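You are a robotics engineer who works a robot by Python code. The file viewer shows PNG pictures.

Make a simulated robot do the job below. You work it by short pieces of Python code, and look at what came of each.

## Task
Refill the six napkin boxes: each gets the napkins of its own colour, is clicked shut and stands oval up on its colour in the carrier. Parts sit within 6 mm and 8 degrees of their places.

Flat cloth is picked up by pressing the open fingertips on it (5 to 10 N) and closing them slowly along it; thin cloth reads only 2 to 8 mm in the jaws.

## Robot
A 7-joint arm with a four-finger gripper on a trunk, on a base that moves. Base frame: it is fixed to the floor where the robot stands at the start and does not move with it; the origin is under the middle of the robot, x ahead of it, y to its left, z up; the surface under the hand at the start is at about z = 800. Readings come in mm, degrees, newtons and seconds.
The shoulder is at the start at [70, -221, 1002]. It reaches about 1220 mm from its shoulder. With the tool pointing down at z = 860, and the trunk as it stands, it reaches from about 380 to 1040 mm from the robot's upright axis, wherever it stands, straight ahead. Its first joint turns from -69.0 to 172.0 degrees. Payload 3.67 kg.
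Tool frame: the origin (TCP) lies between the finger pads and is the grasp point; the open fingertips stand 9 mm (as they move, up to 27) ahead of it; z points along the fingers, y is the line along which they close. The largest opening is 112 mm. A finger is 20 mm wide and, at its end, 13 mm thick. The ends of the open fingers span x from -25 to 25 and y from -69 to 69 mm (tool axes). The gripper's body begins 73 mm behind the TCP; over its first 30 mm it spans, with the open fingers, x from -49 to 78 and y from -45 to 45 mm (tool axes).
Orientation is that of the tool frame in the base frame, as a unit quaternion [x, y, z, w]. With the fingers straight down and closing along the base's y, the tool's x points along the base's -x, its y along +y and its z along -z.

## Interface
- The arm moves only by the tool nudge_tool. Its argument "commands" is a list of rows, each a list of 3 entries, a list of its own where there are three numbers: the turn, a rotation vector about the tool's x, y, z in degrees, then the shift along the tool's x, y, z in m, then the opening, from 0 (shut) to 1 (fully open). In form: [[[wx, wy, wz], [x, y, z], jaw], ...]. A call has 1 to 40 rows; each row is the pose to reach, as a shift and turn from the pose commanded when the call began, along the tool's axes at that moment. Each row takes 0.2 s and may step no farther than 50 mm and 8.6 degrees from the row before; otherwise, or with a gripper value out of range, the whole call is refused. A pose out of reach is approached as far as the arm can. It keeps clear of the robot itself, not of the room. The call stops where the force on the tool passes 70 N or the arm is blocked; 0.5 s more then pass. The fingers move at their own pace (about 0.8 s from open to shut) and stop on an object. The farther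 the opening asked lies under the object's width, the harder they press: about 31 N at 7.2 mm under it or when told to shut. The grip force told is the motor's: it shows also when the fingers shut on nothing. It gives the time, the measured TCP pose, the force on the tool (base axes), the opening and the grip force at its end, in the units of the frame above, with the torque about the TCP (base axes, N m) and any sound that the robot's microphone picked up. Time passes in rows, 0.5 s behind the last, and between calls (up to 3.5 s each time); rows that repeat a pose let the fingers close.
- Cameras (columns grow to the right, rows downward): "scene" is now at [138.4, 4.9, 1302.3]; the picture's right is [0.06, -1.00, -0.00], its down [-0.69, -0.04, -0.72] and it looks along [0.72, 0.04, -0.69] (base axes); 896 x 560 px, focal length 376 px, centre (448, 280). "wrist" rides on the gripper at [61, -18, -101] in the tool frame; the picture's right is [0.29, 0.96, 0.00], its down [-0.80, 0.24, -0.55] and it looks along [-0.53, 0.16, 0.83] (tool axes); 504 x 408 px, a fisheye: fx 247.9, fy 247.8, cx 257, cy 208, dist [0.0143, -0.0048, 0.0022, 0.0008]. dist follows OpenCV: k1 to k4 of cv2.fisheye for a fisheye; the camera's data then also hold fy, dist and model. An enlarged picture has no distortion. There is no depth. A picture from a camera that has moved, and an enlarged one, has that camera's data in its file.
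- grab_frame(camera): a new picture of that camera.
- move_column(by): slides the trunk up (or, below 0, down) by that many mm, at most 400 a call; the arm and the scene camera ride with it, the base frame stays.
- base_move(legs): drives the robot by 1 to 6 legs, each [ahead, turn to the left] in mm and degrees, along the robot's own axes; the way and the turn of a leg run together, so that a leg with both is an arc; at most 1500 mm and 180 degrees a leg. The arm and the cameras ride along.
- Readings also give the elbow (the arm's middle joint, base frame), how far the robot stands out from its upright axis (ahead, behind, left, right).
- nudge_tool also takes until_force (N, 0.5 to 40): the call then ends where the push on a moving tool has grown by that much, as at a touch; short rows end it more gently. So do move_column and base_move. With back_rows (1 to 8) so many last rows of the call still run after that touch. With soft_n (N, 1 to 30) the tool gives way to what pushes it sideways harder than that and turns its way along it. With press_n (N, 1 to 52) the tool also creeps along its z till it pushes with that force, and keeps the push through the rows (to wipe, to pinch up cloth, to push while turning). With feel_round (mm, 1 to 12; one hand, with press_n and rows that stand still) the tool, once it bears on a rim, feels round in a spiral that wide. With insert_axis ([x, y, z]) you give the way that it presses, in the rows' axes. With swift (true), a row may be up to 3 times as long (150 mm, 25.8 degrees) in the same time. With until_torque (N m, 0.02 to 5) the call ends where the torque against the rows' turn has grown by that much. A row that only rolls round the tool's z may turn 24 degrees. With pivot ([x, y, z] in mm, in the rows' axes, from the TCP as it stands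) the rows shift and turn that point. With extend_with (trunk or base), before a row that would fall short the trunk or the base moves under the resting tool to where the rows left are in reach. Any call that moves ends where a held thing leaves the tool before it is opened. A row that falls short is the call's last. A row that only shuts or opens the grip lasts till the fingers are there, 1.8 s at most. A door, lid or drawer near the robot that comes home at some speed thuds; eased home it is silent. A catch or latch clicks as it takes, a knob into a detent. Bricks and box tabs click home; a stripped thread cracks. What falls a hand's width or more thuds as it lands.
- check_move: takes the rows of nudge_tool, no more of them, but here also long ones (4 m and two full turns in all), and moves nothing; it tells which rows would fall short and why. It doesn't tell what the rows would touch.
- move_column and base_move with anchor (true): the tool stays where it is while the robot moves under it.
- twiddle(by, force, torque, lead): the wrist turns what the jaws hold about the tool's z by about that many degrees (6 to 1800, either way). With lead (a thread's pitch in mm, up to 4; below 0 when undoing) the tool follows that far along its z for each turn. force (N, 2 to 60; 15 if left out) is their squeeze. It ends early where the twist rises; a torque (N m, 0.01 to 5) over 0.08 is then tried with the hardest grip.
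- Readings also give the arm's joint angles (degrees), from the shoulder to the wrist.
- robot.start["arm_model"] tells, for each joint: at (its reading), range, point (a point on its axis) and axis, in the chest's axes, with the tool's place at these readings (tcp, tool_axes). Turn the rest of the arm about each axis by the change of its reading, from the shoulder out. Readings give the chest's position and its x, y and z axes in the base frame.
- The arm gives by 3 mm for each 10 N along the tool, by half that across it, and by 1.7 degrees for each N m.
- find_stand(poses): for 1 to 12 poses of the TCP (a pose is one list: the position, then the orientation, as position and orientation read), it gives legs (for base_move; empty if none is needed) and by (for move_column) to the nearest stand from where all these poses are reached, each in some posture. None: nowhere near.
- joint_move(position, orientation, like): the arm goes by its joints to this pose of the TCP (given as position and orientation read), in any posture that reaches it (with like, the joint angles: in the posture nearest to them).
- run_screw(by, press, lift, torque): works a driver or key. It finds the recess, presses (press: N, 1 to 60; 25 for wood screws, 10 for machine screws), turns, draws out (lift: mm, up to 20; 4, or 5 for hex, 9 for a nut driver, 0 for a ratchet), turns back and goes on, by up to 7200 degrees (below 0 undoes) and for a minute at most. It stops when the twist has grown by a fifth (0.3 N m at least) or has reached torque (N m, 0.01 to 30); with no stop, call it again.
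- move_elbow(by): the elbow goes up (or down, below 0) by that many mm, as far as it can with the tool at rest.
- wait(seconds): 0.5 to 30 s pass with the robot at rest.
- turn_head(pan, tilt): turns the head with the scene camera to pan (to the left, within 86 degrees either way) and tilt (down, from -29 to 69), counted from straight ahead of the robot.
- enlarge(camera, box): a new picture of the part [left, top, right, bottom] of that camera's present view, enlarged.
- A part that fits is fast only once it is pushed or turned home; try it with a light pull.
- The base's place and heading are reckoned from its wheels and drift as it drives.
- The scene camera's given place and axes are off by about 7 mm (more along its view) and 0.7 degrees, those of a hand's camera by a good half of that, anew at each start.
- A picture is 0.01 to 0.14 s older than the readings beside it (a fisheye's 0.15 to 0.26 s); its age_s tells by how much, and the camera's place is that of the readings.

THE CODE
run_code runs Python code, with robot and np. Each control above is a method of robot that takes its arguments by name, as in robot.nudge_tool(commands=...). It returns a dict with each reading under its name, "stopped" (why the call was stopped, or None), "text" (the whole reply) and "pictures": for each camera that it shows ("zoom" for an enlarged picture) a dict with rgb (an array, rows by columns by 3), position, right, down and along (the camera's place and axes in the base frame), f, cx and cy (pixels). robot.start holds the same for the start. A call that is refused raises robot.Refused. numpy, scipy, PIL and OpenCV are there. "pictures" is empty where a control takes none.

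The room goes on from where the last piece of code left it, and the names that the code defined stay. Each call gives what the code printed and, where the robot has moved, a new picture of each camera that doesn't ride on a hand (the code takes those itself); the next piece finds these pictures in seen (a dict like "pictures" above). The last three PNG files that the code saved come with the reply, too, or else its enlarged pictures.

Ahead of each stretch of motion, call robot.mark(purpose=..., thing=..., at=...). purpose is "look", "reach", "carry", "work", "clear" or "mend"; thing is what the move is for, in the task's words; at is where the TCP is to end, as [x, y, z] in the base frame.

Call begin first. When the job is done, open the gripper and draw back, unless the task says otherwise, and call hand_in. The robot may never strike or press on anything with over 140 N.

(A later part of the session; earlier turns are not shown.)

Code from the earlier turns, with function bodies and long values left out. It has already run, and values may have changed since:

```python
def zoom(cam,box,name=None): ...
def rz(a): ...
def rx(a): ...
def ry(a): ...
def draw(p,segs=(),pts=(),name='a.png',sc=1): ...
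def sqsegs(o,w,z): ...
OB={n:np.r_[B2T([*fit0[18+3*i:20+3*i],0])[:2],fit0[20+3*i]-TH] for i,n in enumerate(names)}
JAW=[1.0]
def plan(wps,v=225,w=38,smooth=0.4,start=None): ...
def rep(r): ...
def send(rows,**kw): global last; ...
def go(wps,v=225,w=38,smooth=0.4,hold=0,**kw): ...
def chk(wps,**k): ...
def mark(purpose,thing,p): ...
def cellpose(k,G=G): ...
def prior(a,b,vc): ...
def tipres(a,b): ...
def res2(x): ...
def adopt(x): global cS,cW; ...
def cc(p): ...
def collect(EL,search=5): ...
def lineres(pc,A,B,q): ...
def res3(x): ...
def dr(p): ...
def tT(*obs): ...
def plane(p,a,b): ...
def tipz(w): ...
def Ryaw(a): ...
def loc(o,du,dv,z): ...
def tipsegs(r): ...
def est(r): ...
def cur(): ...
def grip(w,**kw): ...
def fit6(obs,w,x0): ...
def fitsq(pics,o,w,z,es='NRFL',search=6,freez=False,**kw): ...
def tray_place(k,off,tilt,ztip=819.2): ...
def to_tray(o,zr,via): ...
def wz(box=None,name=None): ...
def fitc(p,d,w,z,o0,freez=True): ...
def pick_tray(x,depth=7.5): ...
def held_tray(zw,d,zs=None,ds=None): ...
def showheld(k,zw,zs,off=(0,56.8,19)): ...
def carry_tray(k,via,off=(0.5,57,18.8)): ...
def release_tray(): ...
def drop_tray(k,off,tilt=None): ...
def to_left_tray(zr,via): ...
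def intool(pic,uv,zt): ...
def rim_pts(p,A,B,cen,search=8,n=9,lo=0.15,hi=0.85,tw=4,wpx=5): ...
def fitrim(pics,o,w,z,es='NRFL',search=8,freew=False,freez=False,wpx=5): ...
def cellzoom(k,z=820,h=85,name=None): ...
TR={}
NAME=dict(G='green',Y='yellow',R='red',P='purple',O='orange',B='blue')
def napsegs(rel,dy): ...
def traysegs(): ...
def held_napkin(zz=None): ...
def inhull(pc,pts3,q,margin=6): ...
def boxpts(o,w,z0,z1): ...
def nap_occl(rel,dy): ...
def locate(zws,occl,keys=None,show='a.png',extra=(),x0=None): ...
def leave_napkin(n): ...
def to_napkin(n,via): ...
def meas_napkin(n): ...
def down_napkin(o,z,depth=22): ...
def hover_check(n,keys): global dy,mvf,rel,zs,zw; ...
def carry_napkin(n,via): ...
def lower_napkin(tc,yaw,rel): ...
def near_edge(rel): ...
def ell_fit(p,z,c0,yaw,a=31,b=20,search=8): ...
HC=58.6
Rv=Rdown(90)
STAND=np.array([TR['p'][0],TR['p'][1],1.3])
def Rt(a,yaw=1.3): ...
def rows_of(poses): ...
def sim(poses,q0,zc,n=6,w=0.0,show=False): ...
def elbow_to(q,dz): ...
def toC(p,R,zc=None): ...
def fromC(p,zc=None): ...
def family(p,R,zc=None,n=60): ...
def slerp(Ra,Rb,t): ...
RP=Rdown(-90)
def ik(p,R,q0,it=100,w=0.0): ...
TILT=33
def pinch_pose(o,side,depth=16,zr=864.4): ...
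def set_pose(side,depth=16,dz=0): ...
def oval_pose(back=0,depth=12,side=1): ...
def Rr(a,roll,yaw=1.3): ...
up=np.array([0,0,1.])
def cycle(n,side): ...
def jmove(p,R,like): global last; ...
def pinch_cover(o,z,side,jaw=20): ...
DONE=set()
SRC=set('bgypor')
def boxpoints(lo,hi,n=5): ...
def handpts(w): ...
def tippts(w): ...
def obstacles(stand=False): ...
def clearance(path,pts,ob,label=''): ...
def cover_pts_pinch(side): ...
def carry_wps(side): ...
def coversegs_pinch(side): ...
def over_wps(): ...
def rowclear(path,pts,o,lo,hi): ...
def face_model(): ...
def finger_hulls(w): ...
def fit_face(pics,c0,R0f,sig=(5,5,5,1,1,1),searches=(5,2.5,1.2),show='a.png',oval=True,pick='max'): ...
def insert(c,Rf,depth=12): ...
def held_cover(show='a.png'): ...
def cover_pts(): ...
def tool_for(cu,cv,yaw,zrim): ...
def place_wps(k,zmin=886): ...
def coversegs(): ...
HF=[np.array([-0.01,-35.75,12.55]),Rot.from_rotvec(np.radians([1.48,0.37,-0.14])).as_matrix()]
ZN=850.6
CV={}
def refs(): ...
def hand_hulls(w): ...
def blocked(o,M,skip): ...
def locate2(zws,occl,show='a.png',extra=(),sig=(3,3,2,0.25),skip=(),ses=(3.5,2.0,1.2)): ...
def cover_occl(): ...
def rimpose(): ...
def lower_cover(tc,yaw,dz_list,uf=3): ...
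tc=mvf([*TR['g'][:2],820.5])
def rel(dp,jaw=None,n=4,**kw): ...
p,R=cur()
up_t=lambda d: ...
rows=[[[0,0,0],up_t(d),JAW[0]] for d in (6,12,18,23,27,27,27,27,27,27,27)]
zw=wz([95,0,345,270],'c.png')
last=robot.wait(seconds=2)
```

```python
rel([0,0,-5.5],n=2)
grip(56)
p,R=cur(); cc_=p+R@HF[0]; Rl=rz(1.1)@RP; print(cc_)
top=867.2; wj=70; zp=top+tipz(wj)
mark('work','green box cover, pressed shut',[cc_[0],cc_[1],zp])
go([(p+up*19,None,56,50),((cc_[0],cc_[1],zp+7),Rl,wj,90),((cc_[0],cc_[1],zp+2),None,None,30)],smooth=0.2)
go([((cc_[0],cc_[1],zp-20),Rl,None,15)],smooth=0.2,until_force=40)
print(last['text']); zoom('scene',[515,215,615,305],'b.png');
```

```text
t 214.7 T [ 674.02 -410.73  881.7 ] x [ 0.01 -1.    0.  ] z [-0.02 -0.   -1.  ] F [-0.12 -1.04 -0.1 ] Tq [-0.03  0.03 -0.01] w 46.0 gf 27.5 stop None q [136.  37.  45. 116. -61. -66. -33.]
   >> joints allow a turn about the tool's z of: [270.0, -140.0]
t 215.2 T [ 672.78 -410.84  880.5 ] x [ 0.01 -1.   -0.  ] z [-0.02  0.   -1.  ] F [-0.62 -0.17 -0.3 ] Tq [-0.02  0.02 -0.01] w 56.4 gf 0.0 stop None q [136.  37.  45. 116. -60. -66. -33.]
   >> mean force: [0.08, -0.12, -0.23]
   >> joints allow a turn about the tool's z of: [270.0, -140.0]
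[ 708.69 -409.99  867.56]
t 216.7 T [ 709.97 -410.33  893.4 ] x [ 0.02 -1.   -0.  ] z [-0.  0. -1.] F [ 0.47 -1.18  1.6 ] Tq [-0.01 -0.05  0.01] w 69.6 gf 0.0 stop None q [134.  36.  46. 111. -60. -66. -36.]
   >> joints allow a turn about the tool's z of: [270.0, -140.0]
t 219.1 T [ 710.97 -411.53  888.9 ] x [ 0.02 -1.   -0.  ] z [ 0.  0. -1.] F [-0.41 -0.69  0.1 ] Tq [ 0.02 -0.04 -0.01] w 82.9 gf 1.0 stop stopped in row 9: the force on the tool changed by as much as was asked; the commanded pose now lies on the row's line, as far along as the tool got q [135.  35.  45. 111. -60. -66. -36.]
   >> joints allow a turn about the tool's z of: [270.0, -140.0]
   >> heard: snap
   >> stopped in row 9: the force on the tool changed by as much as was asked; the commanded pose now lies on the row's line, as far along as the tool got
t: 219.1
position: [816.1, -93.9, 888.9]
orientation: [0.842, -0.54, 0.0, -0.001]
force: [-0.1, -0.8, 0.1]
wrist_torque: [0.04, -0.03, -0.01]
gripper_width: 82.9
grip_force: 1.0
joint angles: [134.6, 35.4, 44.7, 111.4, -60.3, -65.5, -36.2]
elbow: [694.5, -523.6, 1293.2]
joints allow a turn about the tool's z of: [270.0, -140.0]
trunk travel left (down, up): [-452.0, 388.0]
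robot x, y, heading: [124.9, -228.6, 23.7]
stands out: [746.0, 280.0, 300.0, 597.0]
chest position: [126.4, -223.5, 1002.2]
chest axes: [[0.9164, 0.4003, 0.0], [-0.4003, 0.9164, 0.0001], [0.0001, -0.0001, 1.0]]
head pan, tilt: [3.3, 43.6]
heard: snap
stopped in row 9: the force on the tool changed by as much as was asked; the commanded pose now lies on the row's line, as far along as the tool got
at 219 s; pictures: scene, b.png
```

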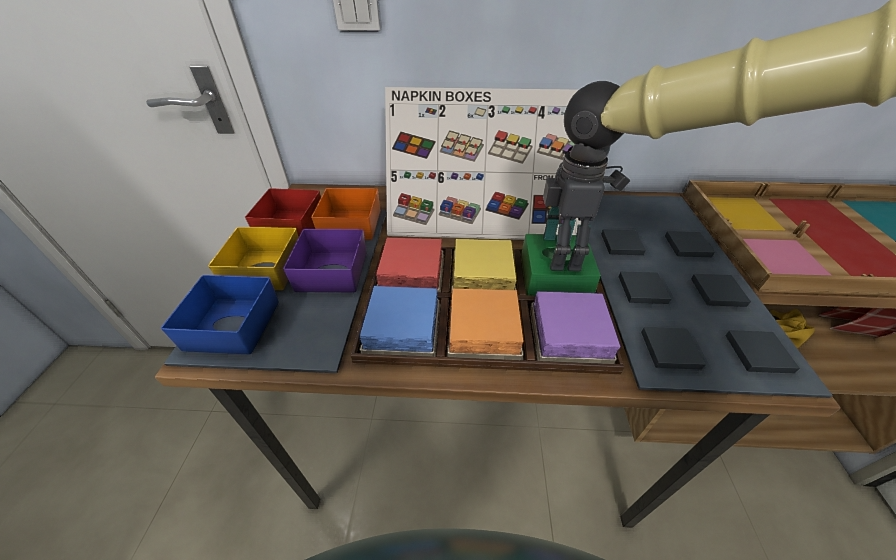

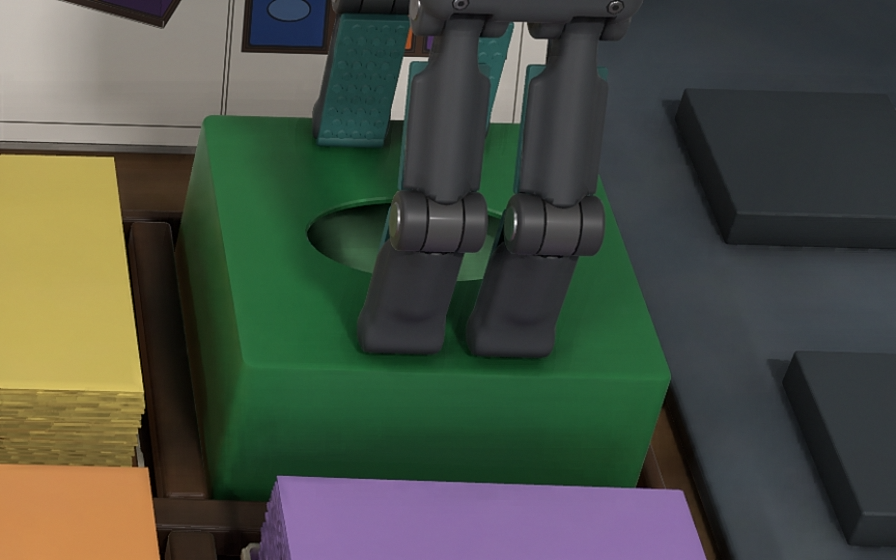

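```python
zs=cellzoom('g',880,80)
o_,z_,md,obs=fitsq([zs],[cc_[0],cc_[1],1.1],117,867.2,es='RFL',search=14,pick='max'); print(o_,md)
draw(cc(zs),sqsegs(o_,117,867.2),[x for _,_,_,q in obs for x in q],name='a.png')
p,R=cur(); HF=[np.array([0,-35.75,15.5]),rx(1.47)]
pg,Rg=tool_for(cc_[0]+0.3,cc_[1]-0.3,1.1,867.2-HC); print(pg,p)
mark('work','green box, light pull to check the click',pg)
JAW[0]=82.9/112
go([(p+up*9,None,None,50),(pg+up*17,Rg,58,90),(pg+up*14,None,None,30)],smooth=0.2)
zw=wz([95,0,345,270]); p,R=cur()
c,Rf=fit_face([zw],np.array([cc_[0],cc_[1],867.2]),rz(1.1)@RP,sig=(3,3,3,0.5,0.5,1),show='b.png',searches=(2.5,1.5,1.0)); print(c,R.T@(c-p))
```

```text
[ 708.49 -409.89    1.33] 0.62
[ 673.66 -410.97  883.61] [ 710.33 -411.02  888.73]
t 221.2 T [ 671.89 -412.64  896.9 ] x [ 0.02 -1.   -0.  ] z [-0.02  0.   -1.  ] F [-0.14  0.17  0.  ] Tq [-0.02  0.01  0.  ] w 58.0 gf 0.1 stop None q [137.  37.  45. 116. -59. -66. -34.]
   >> joints allow a turn about the tool's z of: [270.0, -140.0]
face shift [ 1.51  0.13  0.34  0.11 -0.05 -0.13] n 71 med 0.13
[ 708.59 -411.5   866.86] [  0.07 -37.67  29.61]
at 221 s; pictures: scene, a.png, b.png
```

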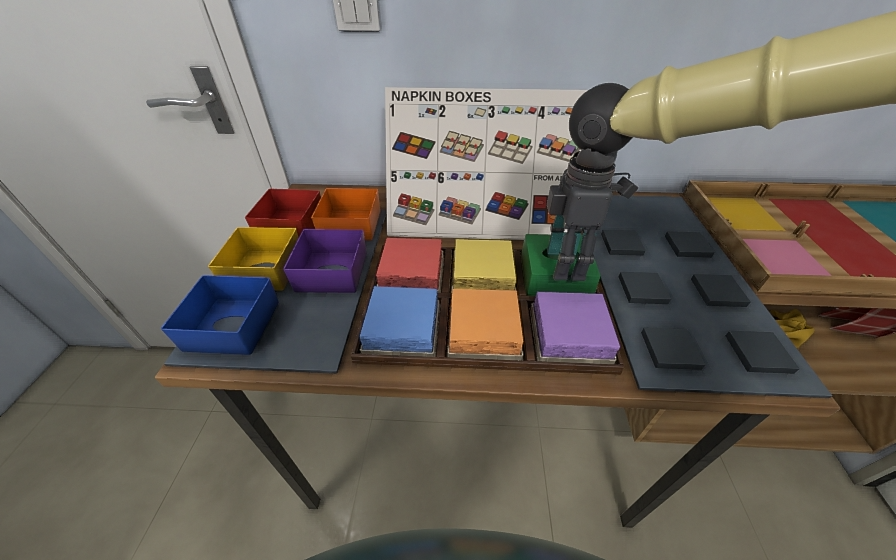

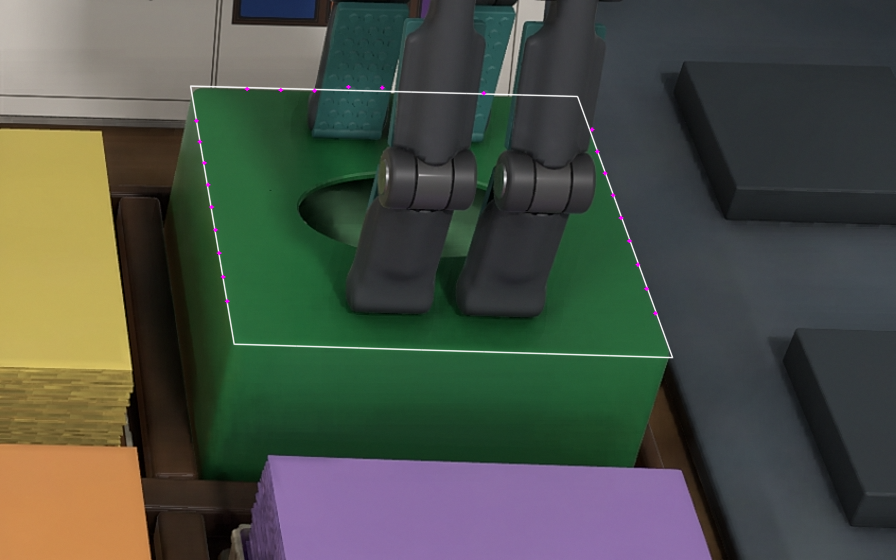

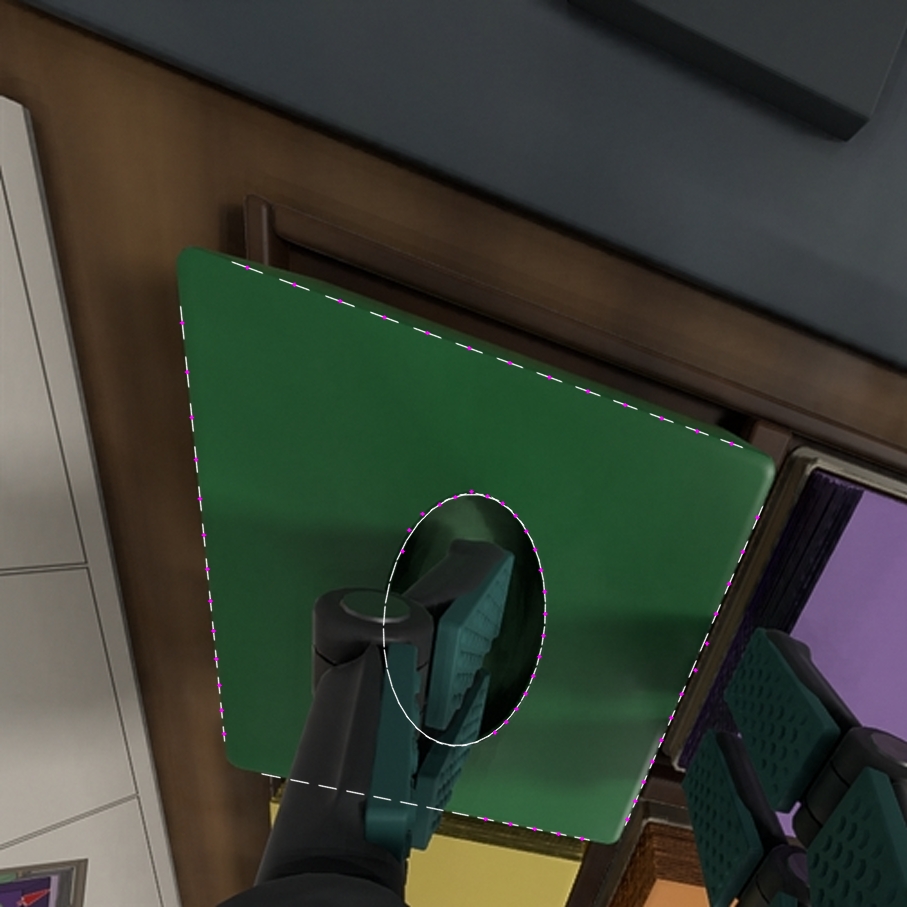

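```python
pg,Rg=tool_for(c[0],c[1],1.2,c[2]-HC)
go([(pg+up*7,Rg,58,25),(pg,None,None,30)],smooth=0.2)
grip(36)
p,R=cur(); up_t=lambda d:(R.T@np.array([0,0,d])/1000).round(5).tolist()
send([[[0,0,0],up_t(d),JAW[0]] for d in (2.5,5,5,5,5,5,5,5,5)])
```

```text
t 222.3 T [ 673.82 -411.19  882.1 ] x [ 0.02 -1.   -0.  ] z [-0.03 -0.   -1.  ] F [0.13 0.05 0.4 ] Tq [0.   0.   0.02] w 58.0 gf 0.2 stop None q [136.  37.  44. 116. -60. -65. -34.]
   >> joints allow a turn about the tool's z of: [270.0, -140.0]
t 222.9 T [ 673.71 -410.7   882.  ] x [ 0.02 -1.    0.  ] z [-0.03 -0.01 -1.  ] F [-1.4   1.04  0.6 ] Tq [0.   0.11 0.02] w 46.1 gf 28.6 stop None q [136.  36.  44. 116. -60. -65. -34.]
   >> mean force: [-0.12, -0.25, 0.04]
   >> joints allow a turn about the tool's z of: [270.0, -140.0]
t 224.8 T [ 674.04 -410.96  887.4 ] x [ 0.02 -1.    0.01] z [-0.03 -0.01 -1.  ] F [ 0.53  0.21 -1.9 ] Tq [-0.    0.09  0.  ] w 46.1 gf 28.8 stop None q [136.  37.  45. 116. -60. -66. -34.]
   >> mean force: [-0.08, 0.15, -1.47]
   >> joints allow a turn about the tool's z of: [270.0, -140.0]
at 225 s; pictures: scene
```

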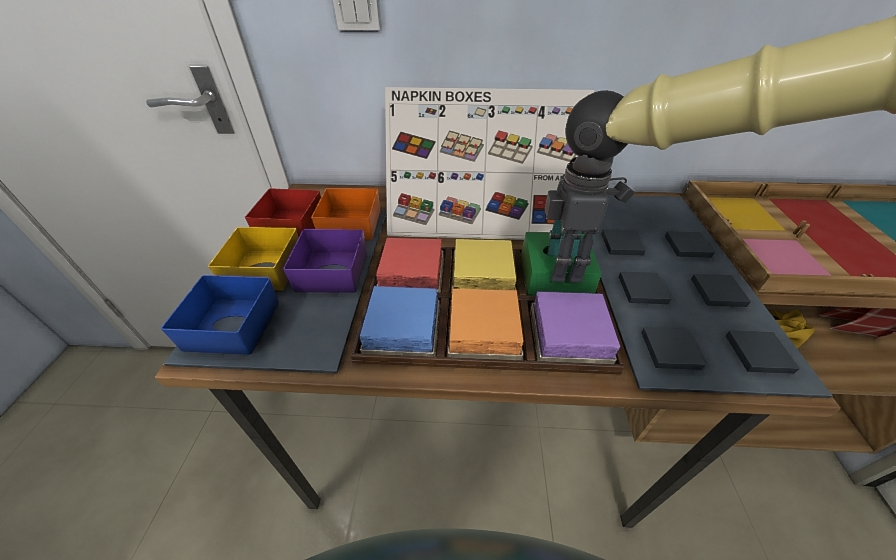

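```python
TAP=1.47
def hand_rel(side): 
    Rh=ry(side*TAP)@rx(TILT)@RP; return np.array([side*58.6,0,-16])-25.5*Rh[:,2],Rh
def pinch_pose(o,side,depth=16,zr=864.4):
    t,Rh=hand_rel(side); return np.array([o[0],o[1],zr])+rz(o[2])@t,rz(o[2])@Rh
def set_pose(side):
    t,Rh=hand_rel(side); Rc=rz(STAND[2])@rx(-90+TAP); return loc(STAND,0,HC/2+1,ZN+60.1)+Rc@t,Rc@Rh
def stand_face(): return loc(STAND,0,-HC/2+1,ZN+58.6),rz(STAND[2])@rx(90+TAP)@Rv
def oval_pose(back=0,depth=12):
    c,Rf=stand_face(); Rg=Rf@rx(-TAP); return c+Rf@np.array([0,35.7,depth])-(26.4+back)*Rg[:,2],Rg
rel([0,-1.5,-6],n=2)
mark('clear','green box',cur()[0]+up*40); grip(56); DONE.add('g')
def to_cover(n,side,via,jaw=20,run=True):
    p,R=cur(); pp,Rp=pinch_pose(OB[n],side); mark('reach',NAME[n.upper()]+' box cover',pp)
    wps=[(p+up*22,None,None,70),(np.r_[p[:2],935],None,None,160)]+via+[(pp+[0,-18,62],Rp,jaw)]
    rows,path=plan(wps); ob=obstacles()
    clearance(path[2:],tippts(30),ob,'tips'); clearance(path,handpts(30),ob,'hand')
    go(wps)
def meas_cover(n):
    zz=wz([60,0,400,220]); o,z,md,obs=fitsq([zz],OB[n],120.0,864.4,freez=True,search=7,pick='max'); print(n,o,round(z,1),md,'model',OB[n])
    draw(cc(zz),sqsegs(o,120.0,z),[x for _,_,_,q in obs for x in q],name='a.png',sc=2); return o,z
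to_cover('y',1,[((690,-150,965),rx(15)@RP,25)],jaw=16)
o,z=meas_cover('y'); cellzoom('g',880,90,'b.png');
```

```text
t 225.5 T [ 672.96 -411.69  881.9 ] x [ 0.02 -1.    0.01] z [-0.03 -0.01 -1.  ] F [-2.14 -0.16  2.8 ] Tq [ 0.03  0.07 -0.03] w 46.1 gf 28.7 stop None q [136.  37.  44. 116. -60. -66. -34.]
   >> joints allow a turn about the tool's z of: [270.0, -140.0]
t 226.1 T [ 673.15 -411.99  881.6 ] x [ 0.02 -1.    0.01] z [-0.03 -0.01 -1.  ] F [ 0.28  0.64 -0.5 ] Tq [ 0.04 -0.02  0.01] w 56.4 gf 0.0 stop None q [136.  37.  44. 116. -60. -66. -34.]
   >> mean force: [-0.55, -0.46, 0.61]
   >> joints allow a turn about the tool's z of: [270.0, -140.0]
tips 15 [(22, 0, 'cell g'), (30, 14, 'cover r'), (31, 14, 'cover y'), (36, 12, 'cover p')]
hand 17 [(32, 0, 'cell g'), (52, 0, 'cell p'), (65, 16, 'cover r'), (66, 16, 'cover y')]
t 230.8 T [755.27 129.48 930.3 ] x [ 0.02 -0.84 -0.54] z [-0.04  0.54 -0.84] F [0.   0.76 0.2 ] Tq [0.   0.01 0.03] w 16.1 gf 0.0 stop None q [115.  -2.  69.  76. -42. -48. -30.]
   >> joints allow a turn about the tool's z of: [180.0, -150.0]
y [694.29 158.71   1.95] 866.1 0.48 model [694.53 160.07   2.31]
at 231 s; pictures: scene, a.png, b.png
```

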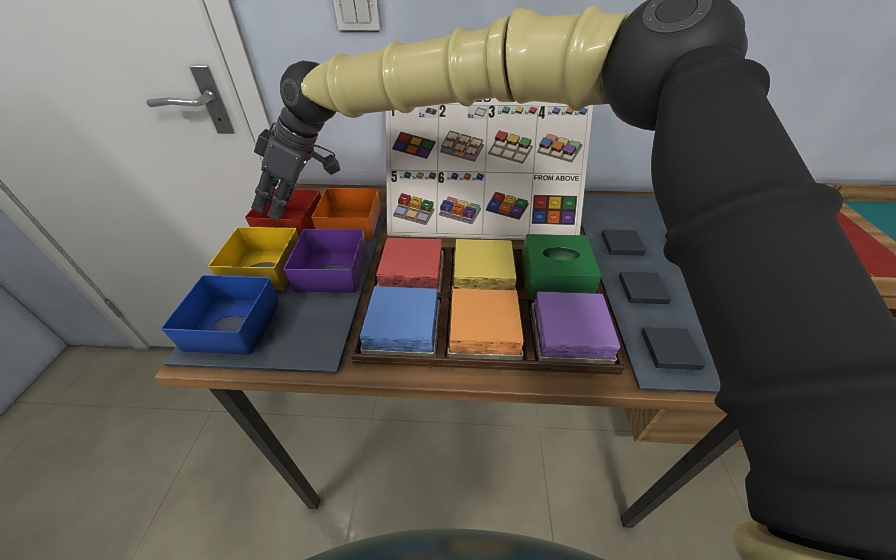

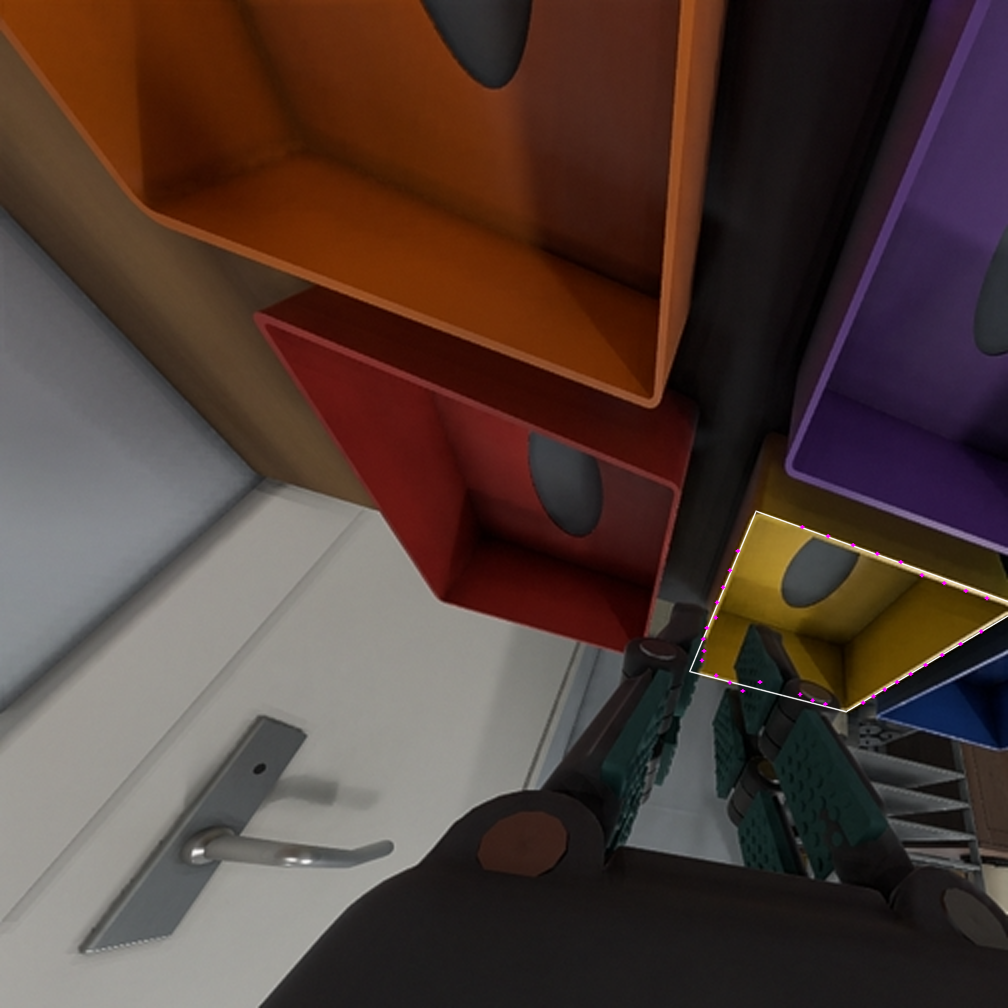

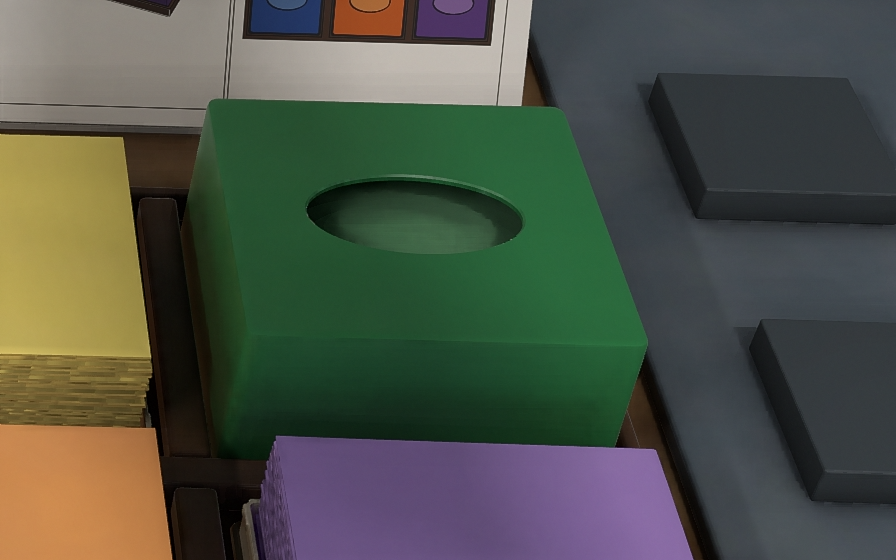

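```python
def map_box(k,name=None):
    zs=cellzoom(k,880,80); o_,z_,md,obs=fitsq([zs],TR[k],117,867.2,es='RFLN',search=14,pick='max'); CV[k]=o_; print('box',k,o_,'off cell',o_-cellpose(k),md)
    return draw(cc(zs),sqsegs(o_,117,867.2),[x for _,_,_,q in obs for x in q],name=name)
map_box('g','c.png')
def carry_wps(side):
    p,R=cur(); ps_,Rs=set_pose(side); a=p+up*88; b=ps_+up*58
    return [(p+up*15,None,None,70),(a,None,None,170),((a*0.6+b*0.4)*[1,1,0]+up*995,slerp(R,Rs,0.4),None),(b+[0,25,8],slerp(R,Rs,0.93),None),(ps_+up*35,Rs,None,120),(ps_+up*7,None,None,70)]
def cover_to_stand(n,side):
    SRC.discard(n); wps=carry_wps(side); rows,path=plan(wps)
    clearance(path[3:],cover_pts_pinch(side),obstacles(),'cover'); clearance(path,handpts(2),obstacles(),'hand')
    mark('carry',NAME[n.upper()]+' box cover, onto its side for turning over',set_pose(side)[0]); go(wps)
    zs=zoom('scene',[480,205,720,365]); draw(cc(zs),coversegs_pinch(side),name='a.png')
pinch_cover(o,865,1,jaw=16)
cover_to_stand('y',1)
```

```text
box g [ 707.71 -410.89    1.48] off cell [-2.74  1.72  0.33] 0.31
t 232.6 T [753.91 148.17 870.  ] x [ 0.01 -0.84 -0.55] z [-0.04  0.55 -0.84] F [ 0.85 -0.04 -0.3 ] Tq [-0.03  0.    0.02] w 16.1 gf 0.1 stop None q [111.  -4.  67.  76. -44. -44. -30.]
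   >> joints allow a turn about the tool's z of: [180.0, -150.0]
t 233.2 T [754.28 148.01 870.1 ] x [ 0.01 -0.84 -0.55] z [-0.04  0.55 -0.84] F [ 0.23  0.77 -0.4 ] Tq [-0.02 -0.05  0.07] w 1.9 gf 27.0 stop None q [111.  -4.  67.  75. -44. -44. -30.]
   >> mean force: [0.12, -0.57, 0.29]
   >> joints allow a turn about the tool's z of: [180.0, -150.0]
cover 18 [(5, 17, 'cell p'), (16, 0, 'cover p'), (19, 16, 'cell g'), (24, 0, 'cover b')]
hand 21 [(8, 0, 'cover r'), (24, 0, 'cover o'), (25, 0, 'cover p'), (52, 20, 'cell g')]
t 237.7 T [ 626.69 -380.66  934.8 ] x [-0.   -0.56  0.82] z [-0.01 -0.82 -0.56] F [-0.97 -0.23 -1.2 ] Tq [ 0.02 -0.03  0.  ] w 1.9 gf 26.9 stop None q [143.   3.  38. 115. -62. -93. -20.]
   >> joints allow a turn about the tool's z of: [100.0, -160.0]
at 238 s; pictures: scene, c.png, a.png
```

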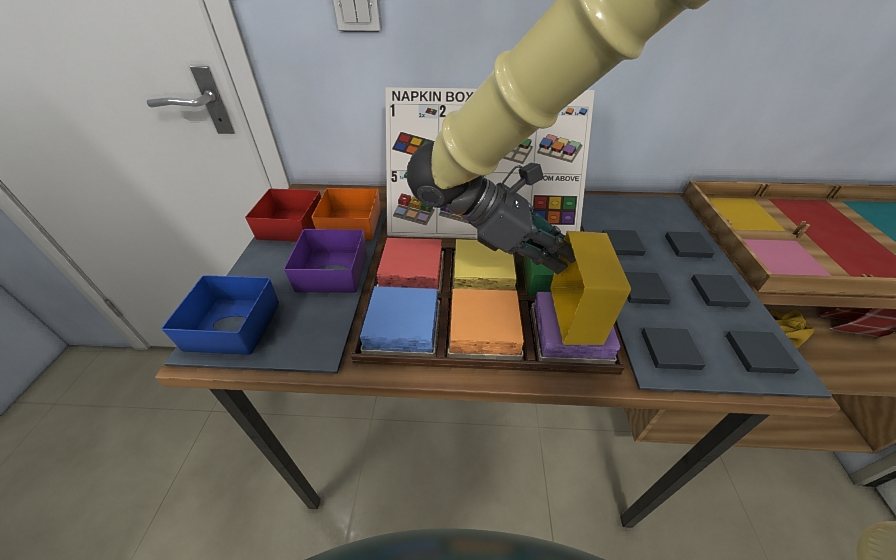

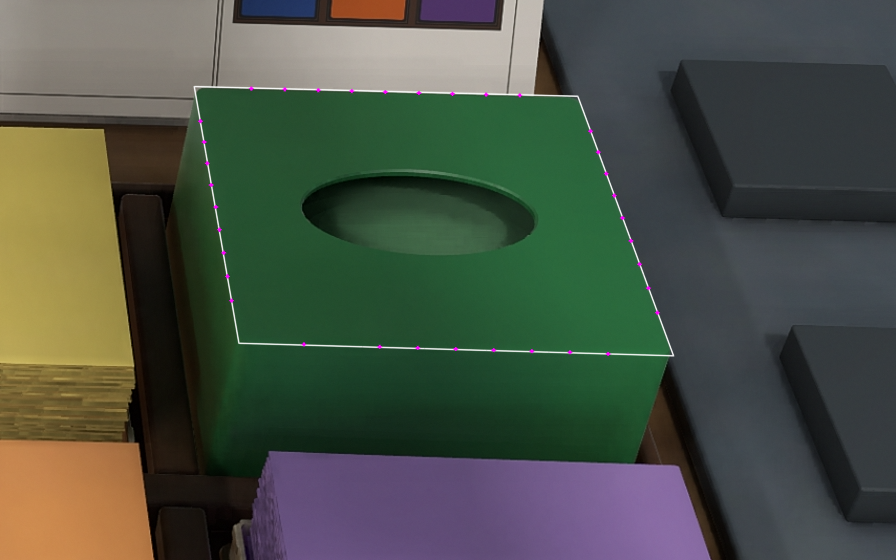

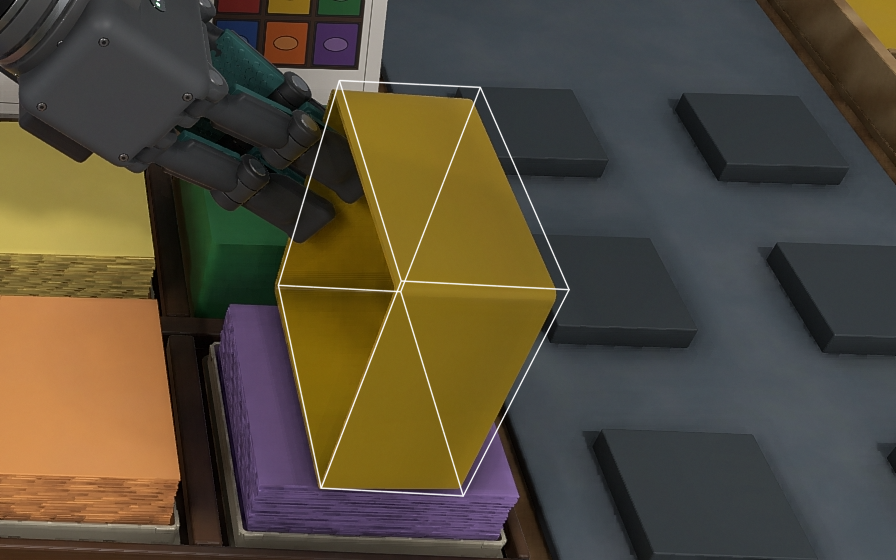

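```python
print(cur())
```

```text
(array([ 626.63, -380.77,  934.8 ]), array([[-0.  , -1.  , -0.01],
       [-0.56,  0.01, -0.83],
       [ 0.83,  0.  , -0.56]]))
at 238 s; pictures: none, as the robot has not moved
```

```python
side=1
ps_,Rs=set_pose(side); print(ps_,cur()[0])
go([(ps_-up*3,Rs,None)],v=20,smooth=0.2,until_force=3)
zs=zoom('scene',[480,205,720,365]); draw(cc(zs),coversegs_pinch(side),name='a.png')
```

```text
[ 628.09 -380.23  924.72] [ 626.63 -380.77  934.8 ]
t 239.1 T [ 629.28 -380.48  929.1 ] x [-0.   -0.57  0.82] z [-0.01 -0.82 -0.57] F [ 0.96 -0.31  1.6 ] Tq [0.01 0.03 0.01] w 1.9 gf 26.7 stop stopped in row 4: the force on the tool changed by as much as was asked; the commanded pose now lies on the row's line, as far along as the tool got q [142.   3.  37. 114. -62. -93. -19.]
   >> joints allow a turn about the tool's z of: [100.0, -160.0]
   >> stopped in row 4: the force on the tool changed by as much as was asked; the commanded pose now lies on the row's line, as far along as the tool got
at 239 s; pictures: scene, a.png
```

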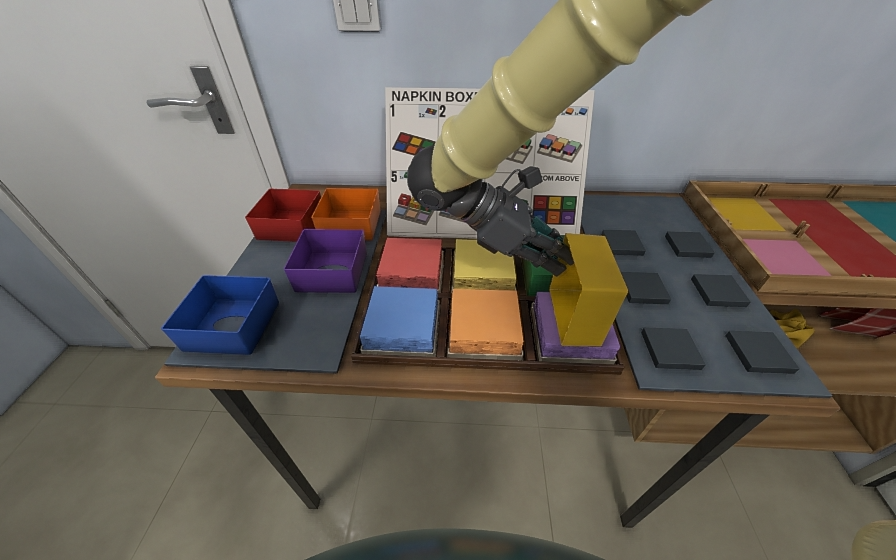

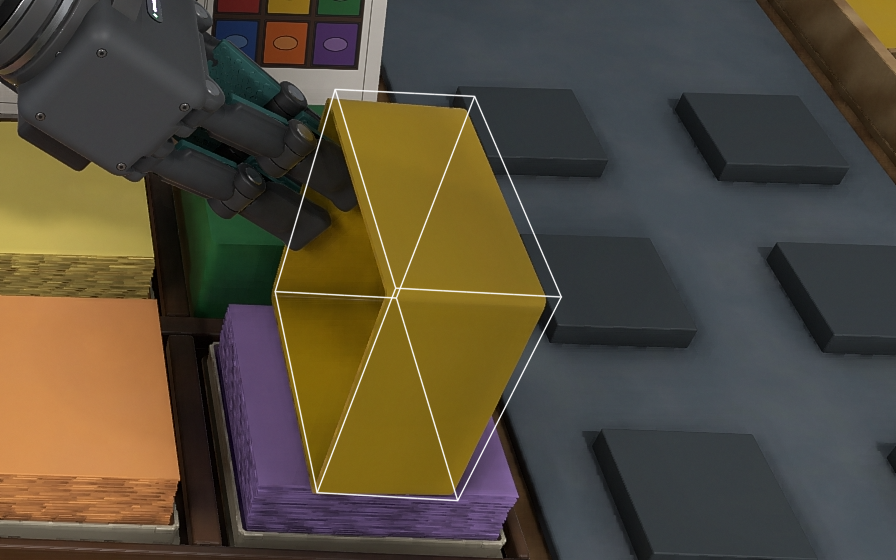

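```python
mark('clear','yellow box cover, let go on its side',cur()[0]); grip(20)
zs=zoom('scene',[480,205,720,365]); 
wps=over_wps(); rows,path=plan(wps); print(len(rows))
ob=obstacles(True)
clearance(path[2:],tippts(30),ob,'tips'); clearance(path,handpts(40),ob,'hand')
draw(cc(zs),coversegs_pinch(side),name='a.png')
```

```text
t 239.7 T [ 629.38 -380.74  928.9 ] x [-0.   -0.57  0.82] z [-0.01 -0.82 -0.57] F [-0.25  0.43 -0.8 ] Tq [-0.04  0.02  0.04] w 20.0 gf 0.0 stop None q [142.   3.  37. 114. -62. -93. -19.]
   >> mean force: [0.0, -0.17, 0.47]
   >> joints allow a turn about the tool's z of: [100.0, -160.0]
36
tips 34 [(0, 0, 'standing'), (23, 33, 'cell g'), (33, 33, 'cell p'), (69, 33, 'pedestals')]
hand 36 [(7, 0, 'standing'), (25, 35, 'pedestals'), (33, 35, 'cell g'), (40, 35, 'table')]
at 240 s; pictures: scene, a.png
```

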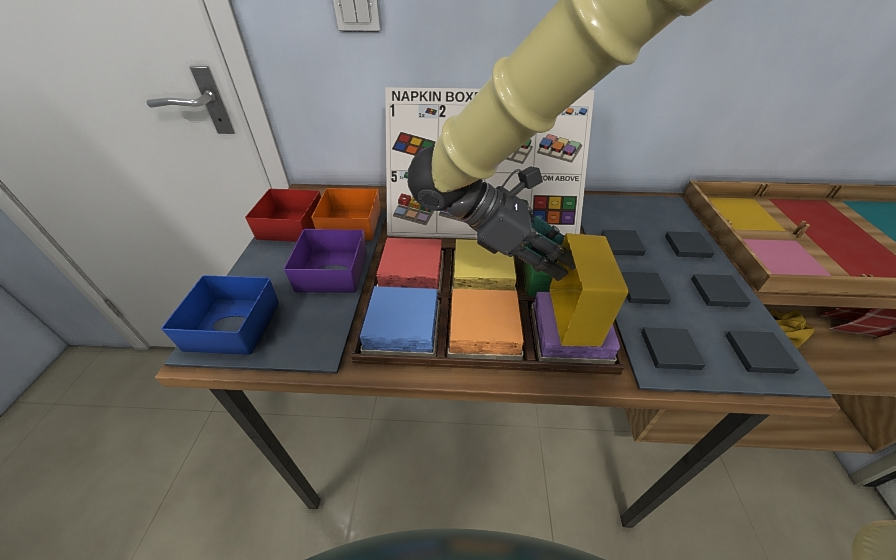

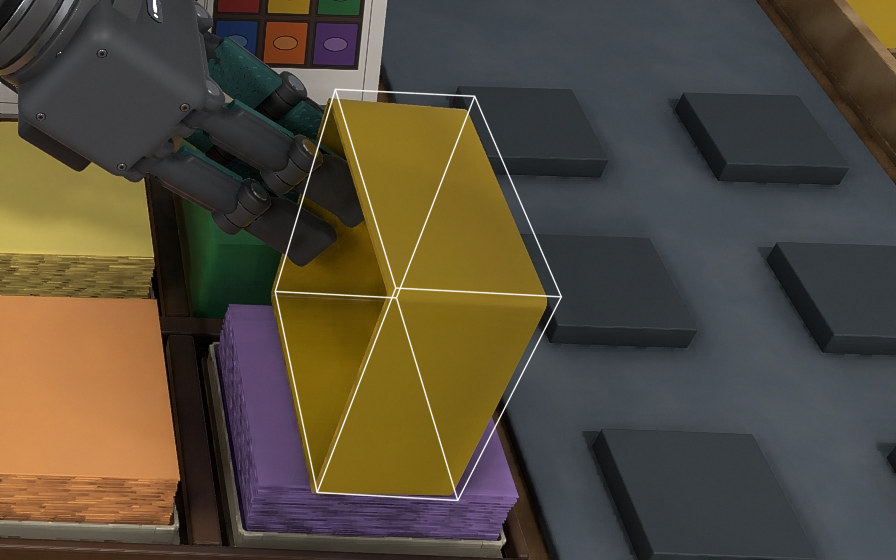

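```python
for i0 in (3,4,5,6,8): clearance(path[i0:],tippts(30),ob,'tips%d'%i0)
for i,(p,R) in enumerate(path[:8]): print(i,p,R[:,2].round(2),rows[i][2]*112)
chk(wps)
```

```text
tips3 33 [(6, 0, 'standing'), (23, 32, 'cell g'), (33, 32, 'cell p'), (69, 32, 'pedestals')]
tips4 32 [(11, 0, 'standing'), (23, 31, 'cell g'), (33, 31, 'cell p'), (69, 31, 'pedestals')]
tips5 31 [(13, 0, 'standing'), (23, 30, 'cell g'), (33, 30, 'cell p'), (69, 30, 'pedestals')]
tips6 30 [(13, 29, 'standing'), (23, 29, 'cell g'), (33, 29, 'cell p'), (69, 29, 'pedestals')]
tips8 28 [(13, 27, 'standing'), (23, 27, 'cell g'), (33, 27, 'cell p'), (69, 27, 'pedestals')]
0 [ 629.14 -377.94  930.5 ] [-0.01 -0.82 -0.57] 20.0032
1 [ 629.22 -369.49  936.65] [-0.01 -0.82 -0.57] 20.0032
2 [ 629.34 -355.3   949.  ] [-0.01 -0.82 -0.57] 20.0032
3 [ 628.91 -344.01  963.22] [-0.01 -0.81 -0.59] 20.552
4 [ 627.6  -340.91  974.77] [-0.02 -0.77 -0.64] 21.952
5 [ 625.71 -343.55  983.76] [-0.03 -0.71 -0.7 ] 23.889599999999998
6 [ 623.82 -346.24  992.74] [-0.02 -0.65 -0.76] 25.8272
7 [ 621.93 -348.92 1001.72] [-0.01 -0.58 -0.81] 27.776
36 rows; every row is in reach
at 240 s; pictures: scene
```

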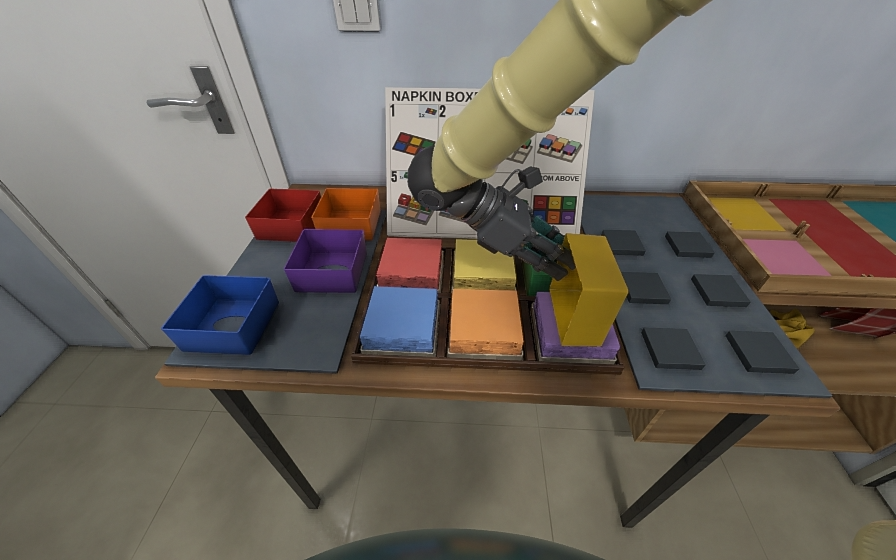

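```python
def over_wps():
    p,R=cur(); po,Ro=oval_pose(); pre=oval_pose(28)[0]
    return [(p-22*R[:,2],None,20,70),(p-57*R[:,2]+up*7,None,20,130),(np.array([p[0]*0.6+po[0]*0.4,-348,1014]),Rr(-30,30),30),(np.array([po[0]-10,-440,1030]),Rr(15,85),50),(np.array([po[0],-512,985]),Rr(60,145),60),(pre+[0,-12,14],Rr(86,176),60),(pre,Ro,60,80)]
wps=over_wps(); rows,path=plan(wps); clearance(path[4:],tippts(30),ob,'tips')
mark('reach','yellow box cover, by its oval',oval_pose()[0]); go(wps)
zw=wz([105,30,335,270]); c,Rf=fit_face([zw],*stand_face(),sig=(8,8,8,4,4,2))
```

```text
tips 32 [(13, 31, 'standing'), (23, 31, 'cell g'), (33, 31, 'cell p'), (69, 31, 'pedestals')]
t 248.0 T [ 604.03 -486.94  907.9 ] x [-0.   -0.02  1.  ] z [0.   1.   0.02] F [ 0.76 -0.    0.4 ] Tq [-0.01 -0.02 -0.05] w 59.2 gf 0.2 stop None q [136.  69.  22. 120.  25. -55.  54.]
   >> joints allow a turn about the tool's z of: [160.0, -240.0]
face shift [ 3.1   0.15  3.2  -0.17 -0.15 -0.11] n 67 med 0.15
at 248 s; pictures: scene, a.png
```

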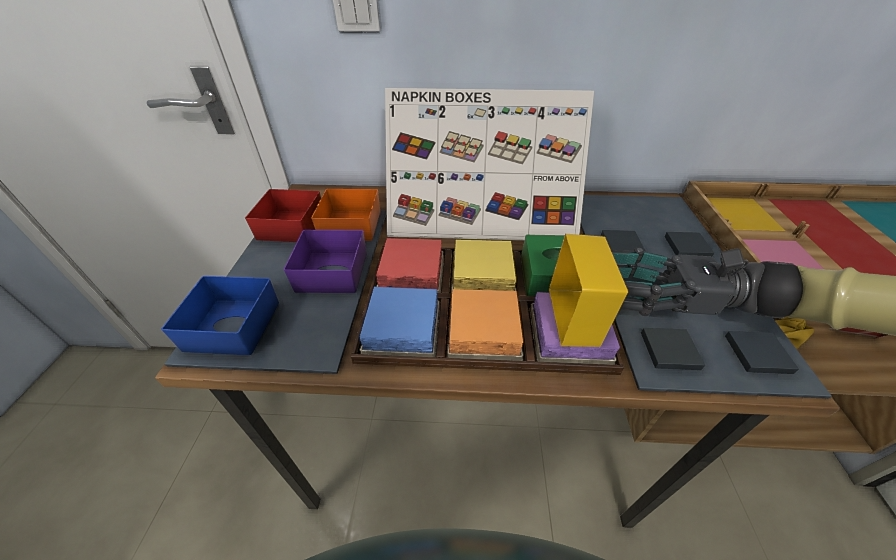

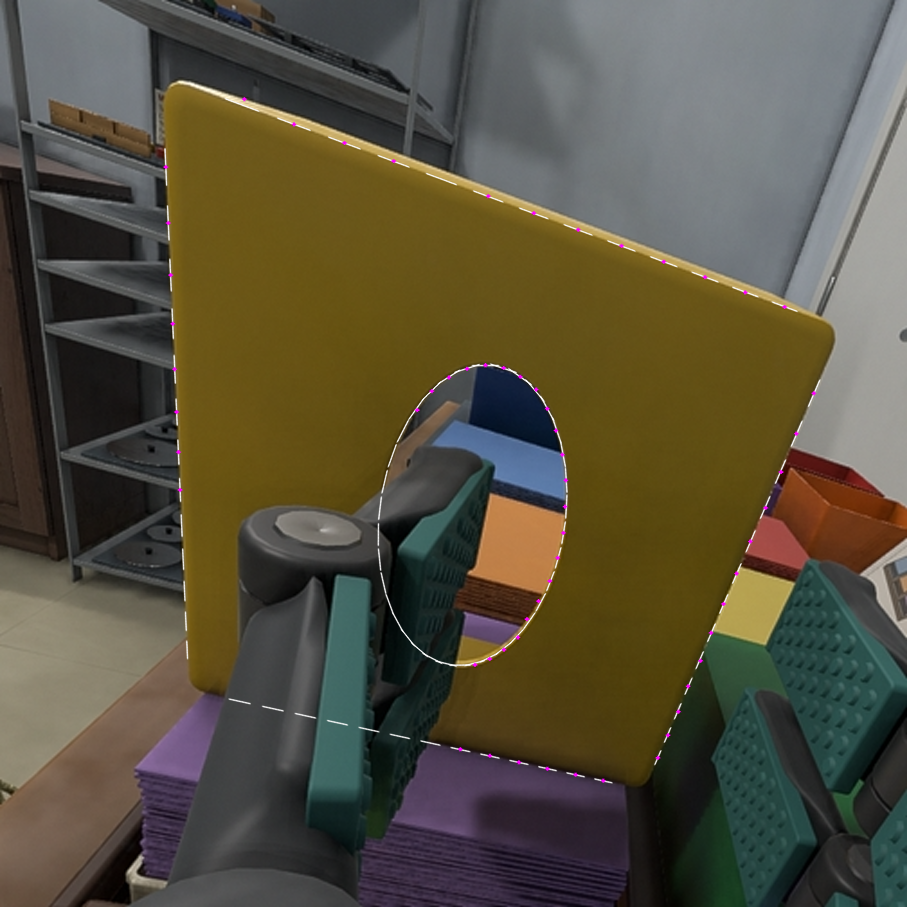

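```python
pg,Rg=insert(c,Rf)
if last['stopped'] is None and np.linalg.norm(last['force'])<3:
    grip(36)
    HF=[np.array([0,-35.5,14.2]),rx(1.47)]; held_cover()
    wps=place_wps('y'); rows,path=plan(wps); ob=obstacles()
    clearance(path[2:],cover_pts(),ob,'cover'); clearance(path,handpts(46),ob,'hand'); clearance(path,tippts(46),ob,'tips'); chk(wps)
```

```text
t 249.9 T [ 607.76 -453.78  912.  ] x [-0.   -0.03  1.  ] z [-0.    1.    0.03] F [-0.24  0.21  0.7 ] Tq [ 0.   -0.02  0.  ] w 58.6 gf 0.2 stop None q [134.  67.  25. 121.  29. -53.  52.]
   >> joints allow a turn about the tool's z of: [150.0, -250.0]
t 250.5 T [ 607.03 -455.97  910.3 ] x [ 0.01 -0.03  1.  ] z [0.   1.   0.03] F [ 0.03  1.08 -0.3 ] Tq [ 0.02 -0.03 -0.01] w 46.3 gf 30.5 stop None q [134.  67.  25. 121.  29. -53.  52.]
   >> mean force: [0.03, -0.09, 0.15]
   >> joints allow a turn about the tool's z of: [150.0, -250.0]
face shift [-0.23 -0.43 -1.09 -0.26  0.19 -0.15] n 60 med 0.22
in hand [ -0.23 -35.91  13.1 ] [ 1.21  0.19 -0.14]
cover 30 [(8, 29, 'cell y'), (16, 9, 'cell g'), (25, 29, 'cell r'), (26, 29, 'cell o')]
hand 32 [(22, 0, 'cell g'), (30, 0, 'pedestals'), (39, 0, 'cell p'), (46, 0, 'table')]
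tips 32 [(23, 0, 'cell g'), (39, 0, 'cell p'), (52, 31, 'cell y'), (55, 31, 'cell o')]
32 rows; every row is in reach
at 251 s; pictures: scene, a.png
```

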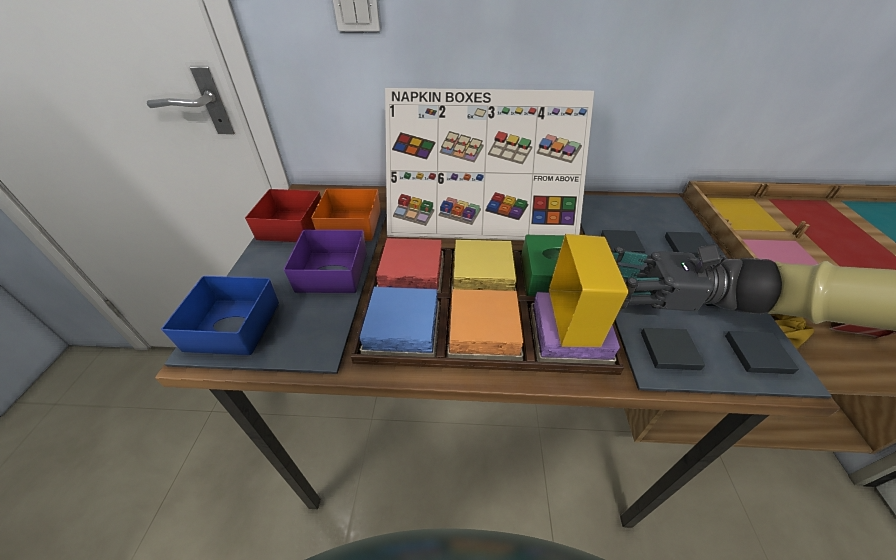

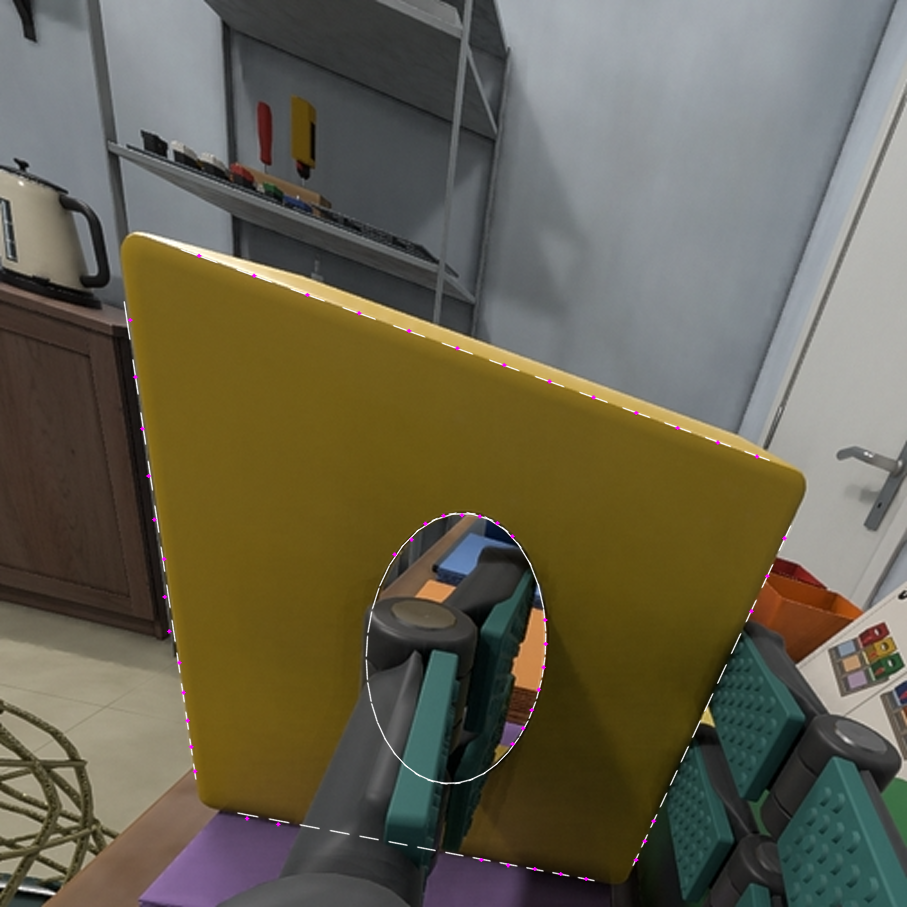

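```python
k='y'
mark('carry','yellow box cover, oval up over the yellow napkins',tool_for(*TR[k],820.5)[0]); go(place_wps(k))
zw1=wz([290,70,470,260]); zw2=wz([160,235,310,315]); xs,mvf=locate2([zw1,zw2],cover_occl(),extra=coversegs()[::3])
print(rimpose(),mvf([*TR[k][:2],820.5]))
```

```text
t 257.5 T [ 673.21 -270.91  930.1 ] x [ 0.01 -1.    0.  ] z [-0.02 -0.   -1.  ] F [ 0.18 -0.08 -0.9 ] Tq [-0.01  0.06 -0.05] w 46.3 gf 29.6 stop None q [139.  21.  47. 110. -48. -62. -30.]
   >> joints allow a turn about the tool's z of: [190.0, -150.0]
shift [-0.68 -0.39 -0.02 -0.04] n 108 med 0.4 {'gNmax': (1, -2.1), 'gLmax': (3, -0.5), 'oNinner': (11, 0.4), 'oRinner': (13, 0.2), 'oRrim': (12, 2.7), 'pNinner': (4, -0.1), 'pFinner': (1, 0.7), 'pLinner': (13, 0.5), 'pLrim': (13, -0.2), 'rNinner': (7, 0.5), 'rLinner': (5, -0.2), 'bFinner': (13, 0.5), 'bLinner': (5, 0.1), 'bFrim': (3, -1.8)}
(array([ 708.75, -271.1 ,  857.8 ]), np.float64(0.9813083272570813), array([ 0.01, -0.  , -1.  ])) [ 707.53 -272.89  820.48]
at 258 s; pictures: scene, a.png
```

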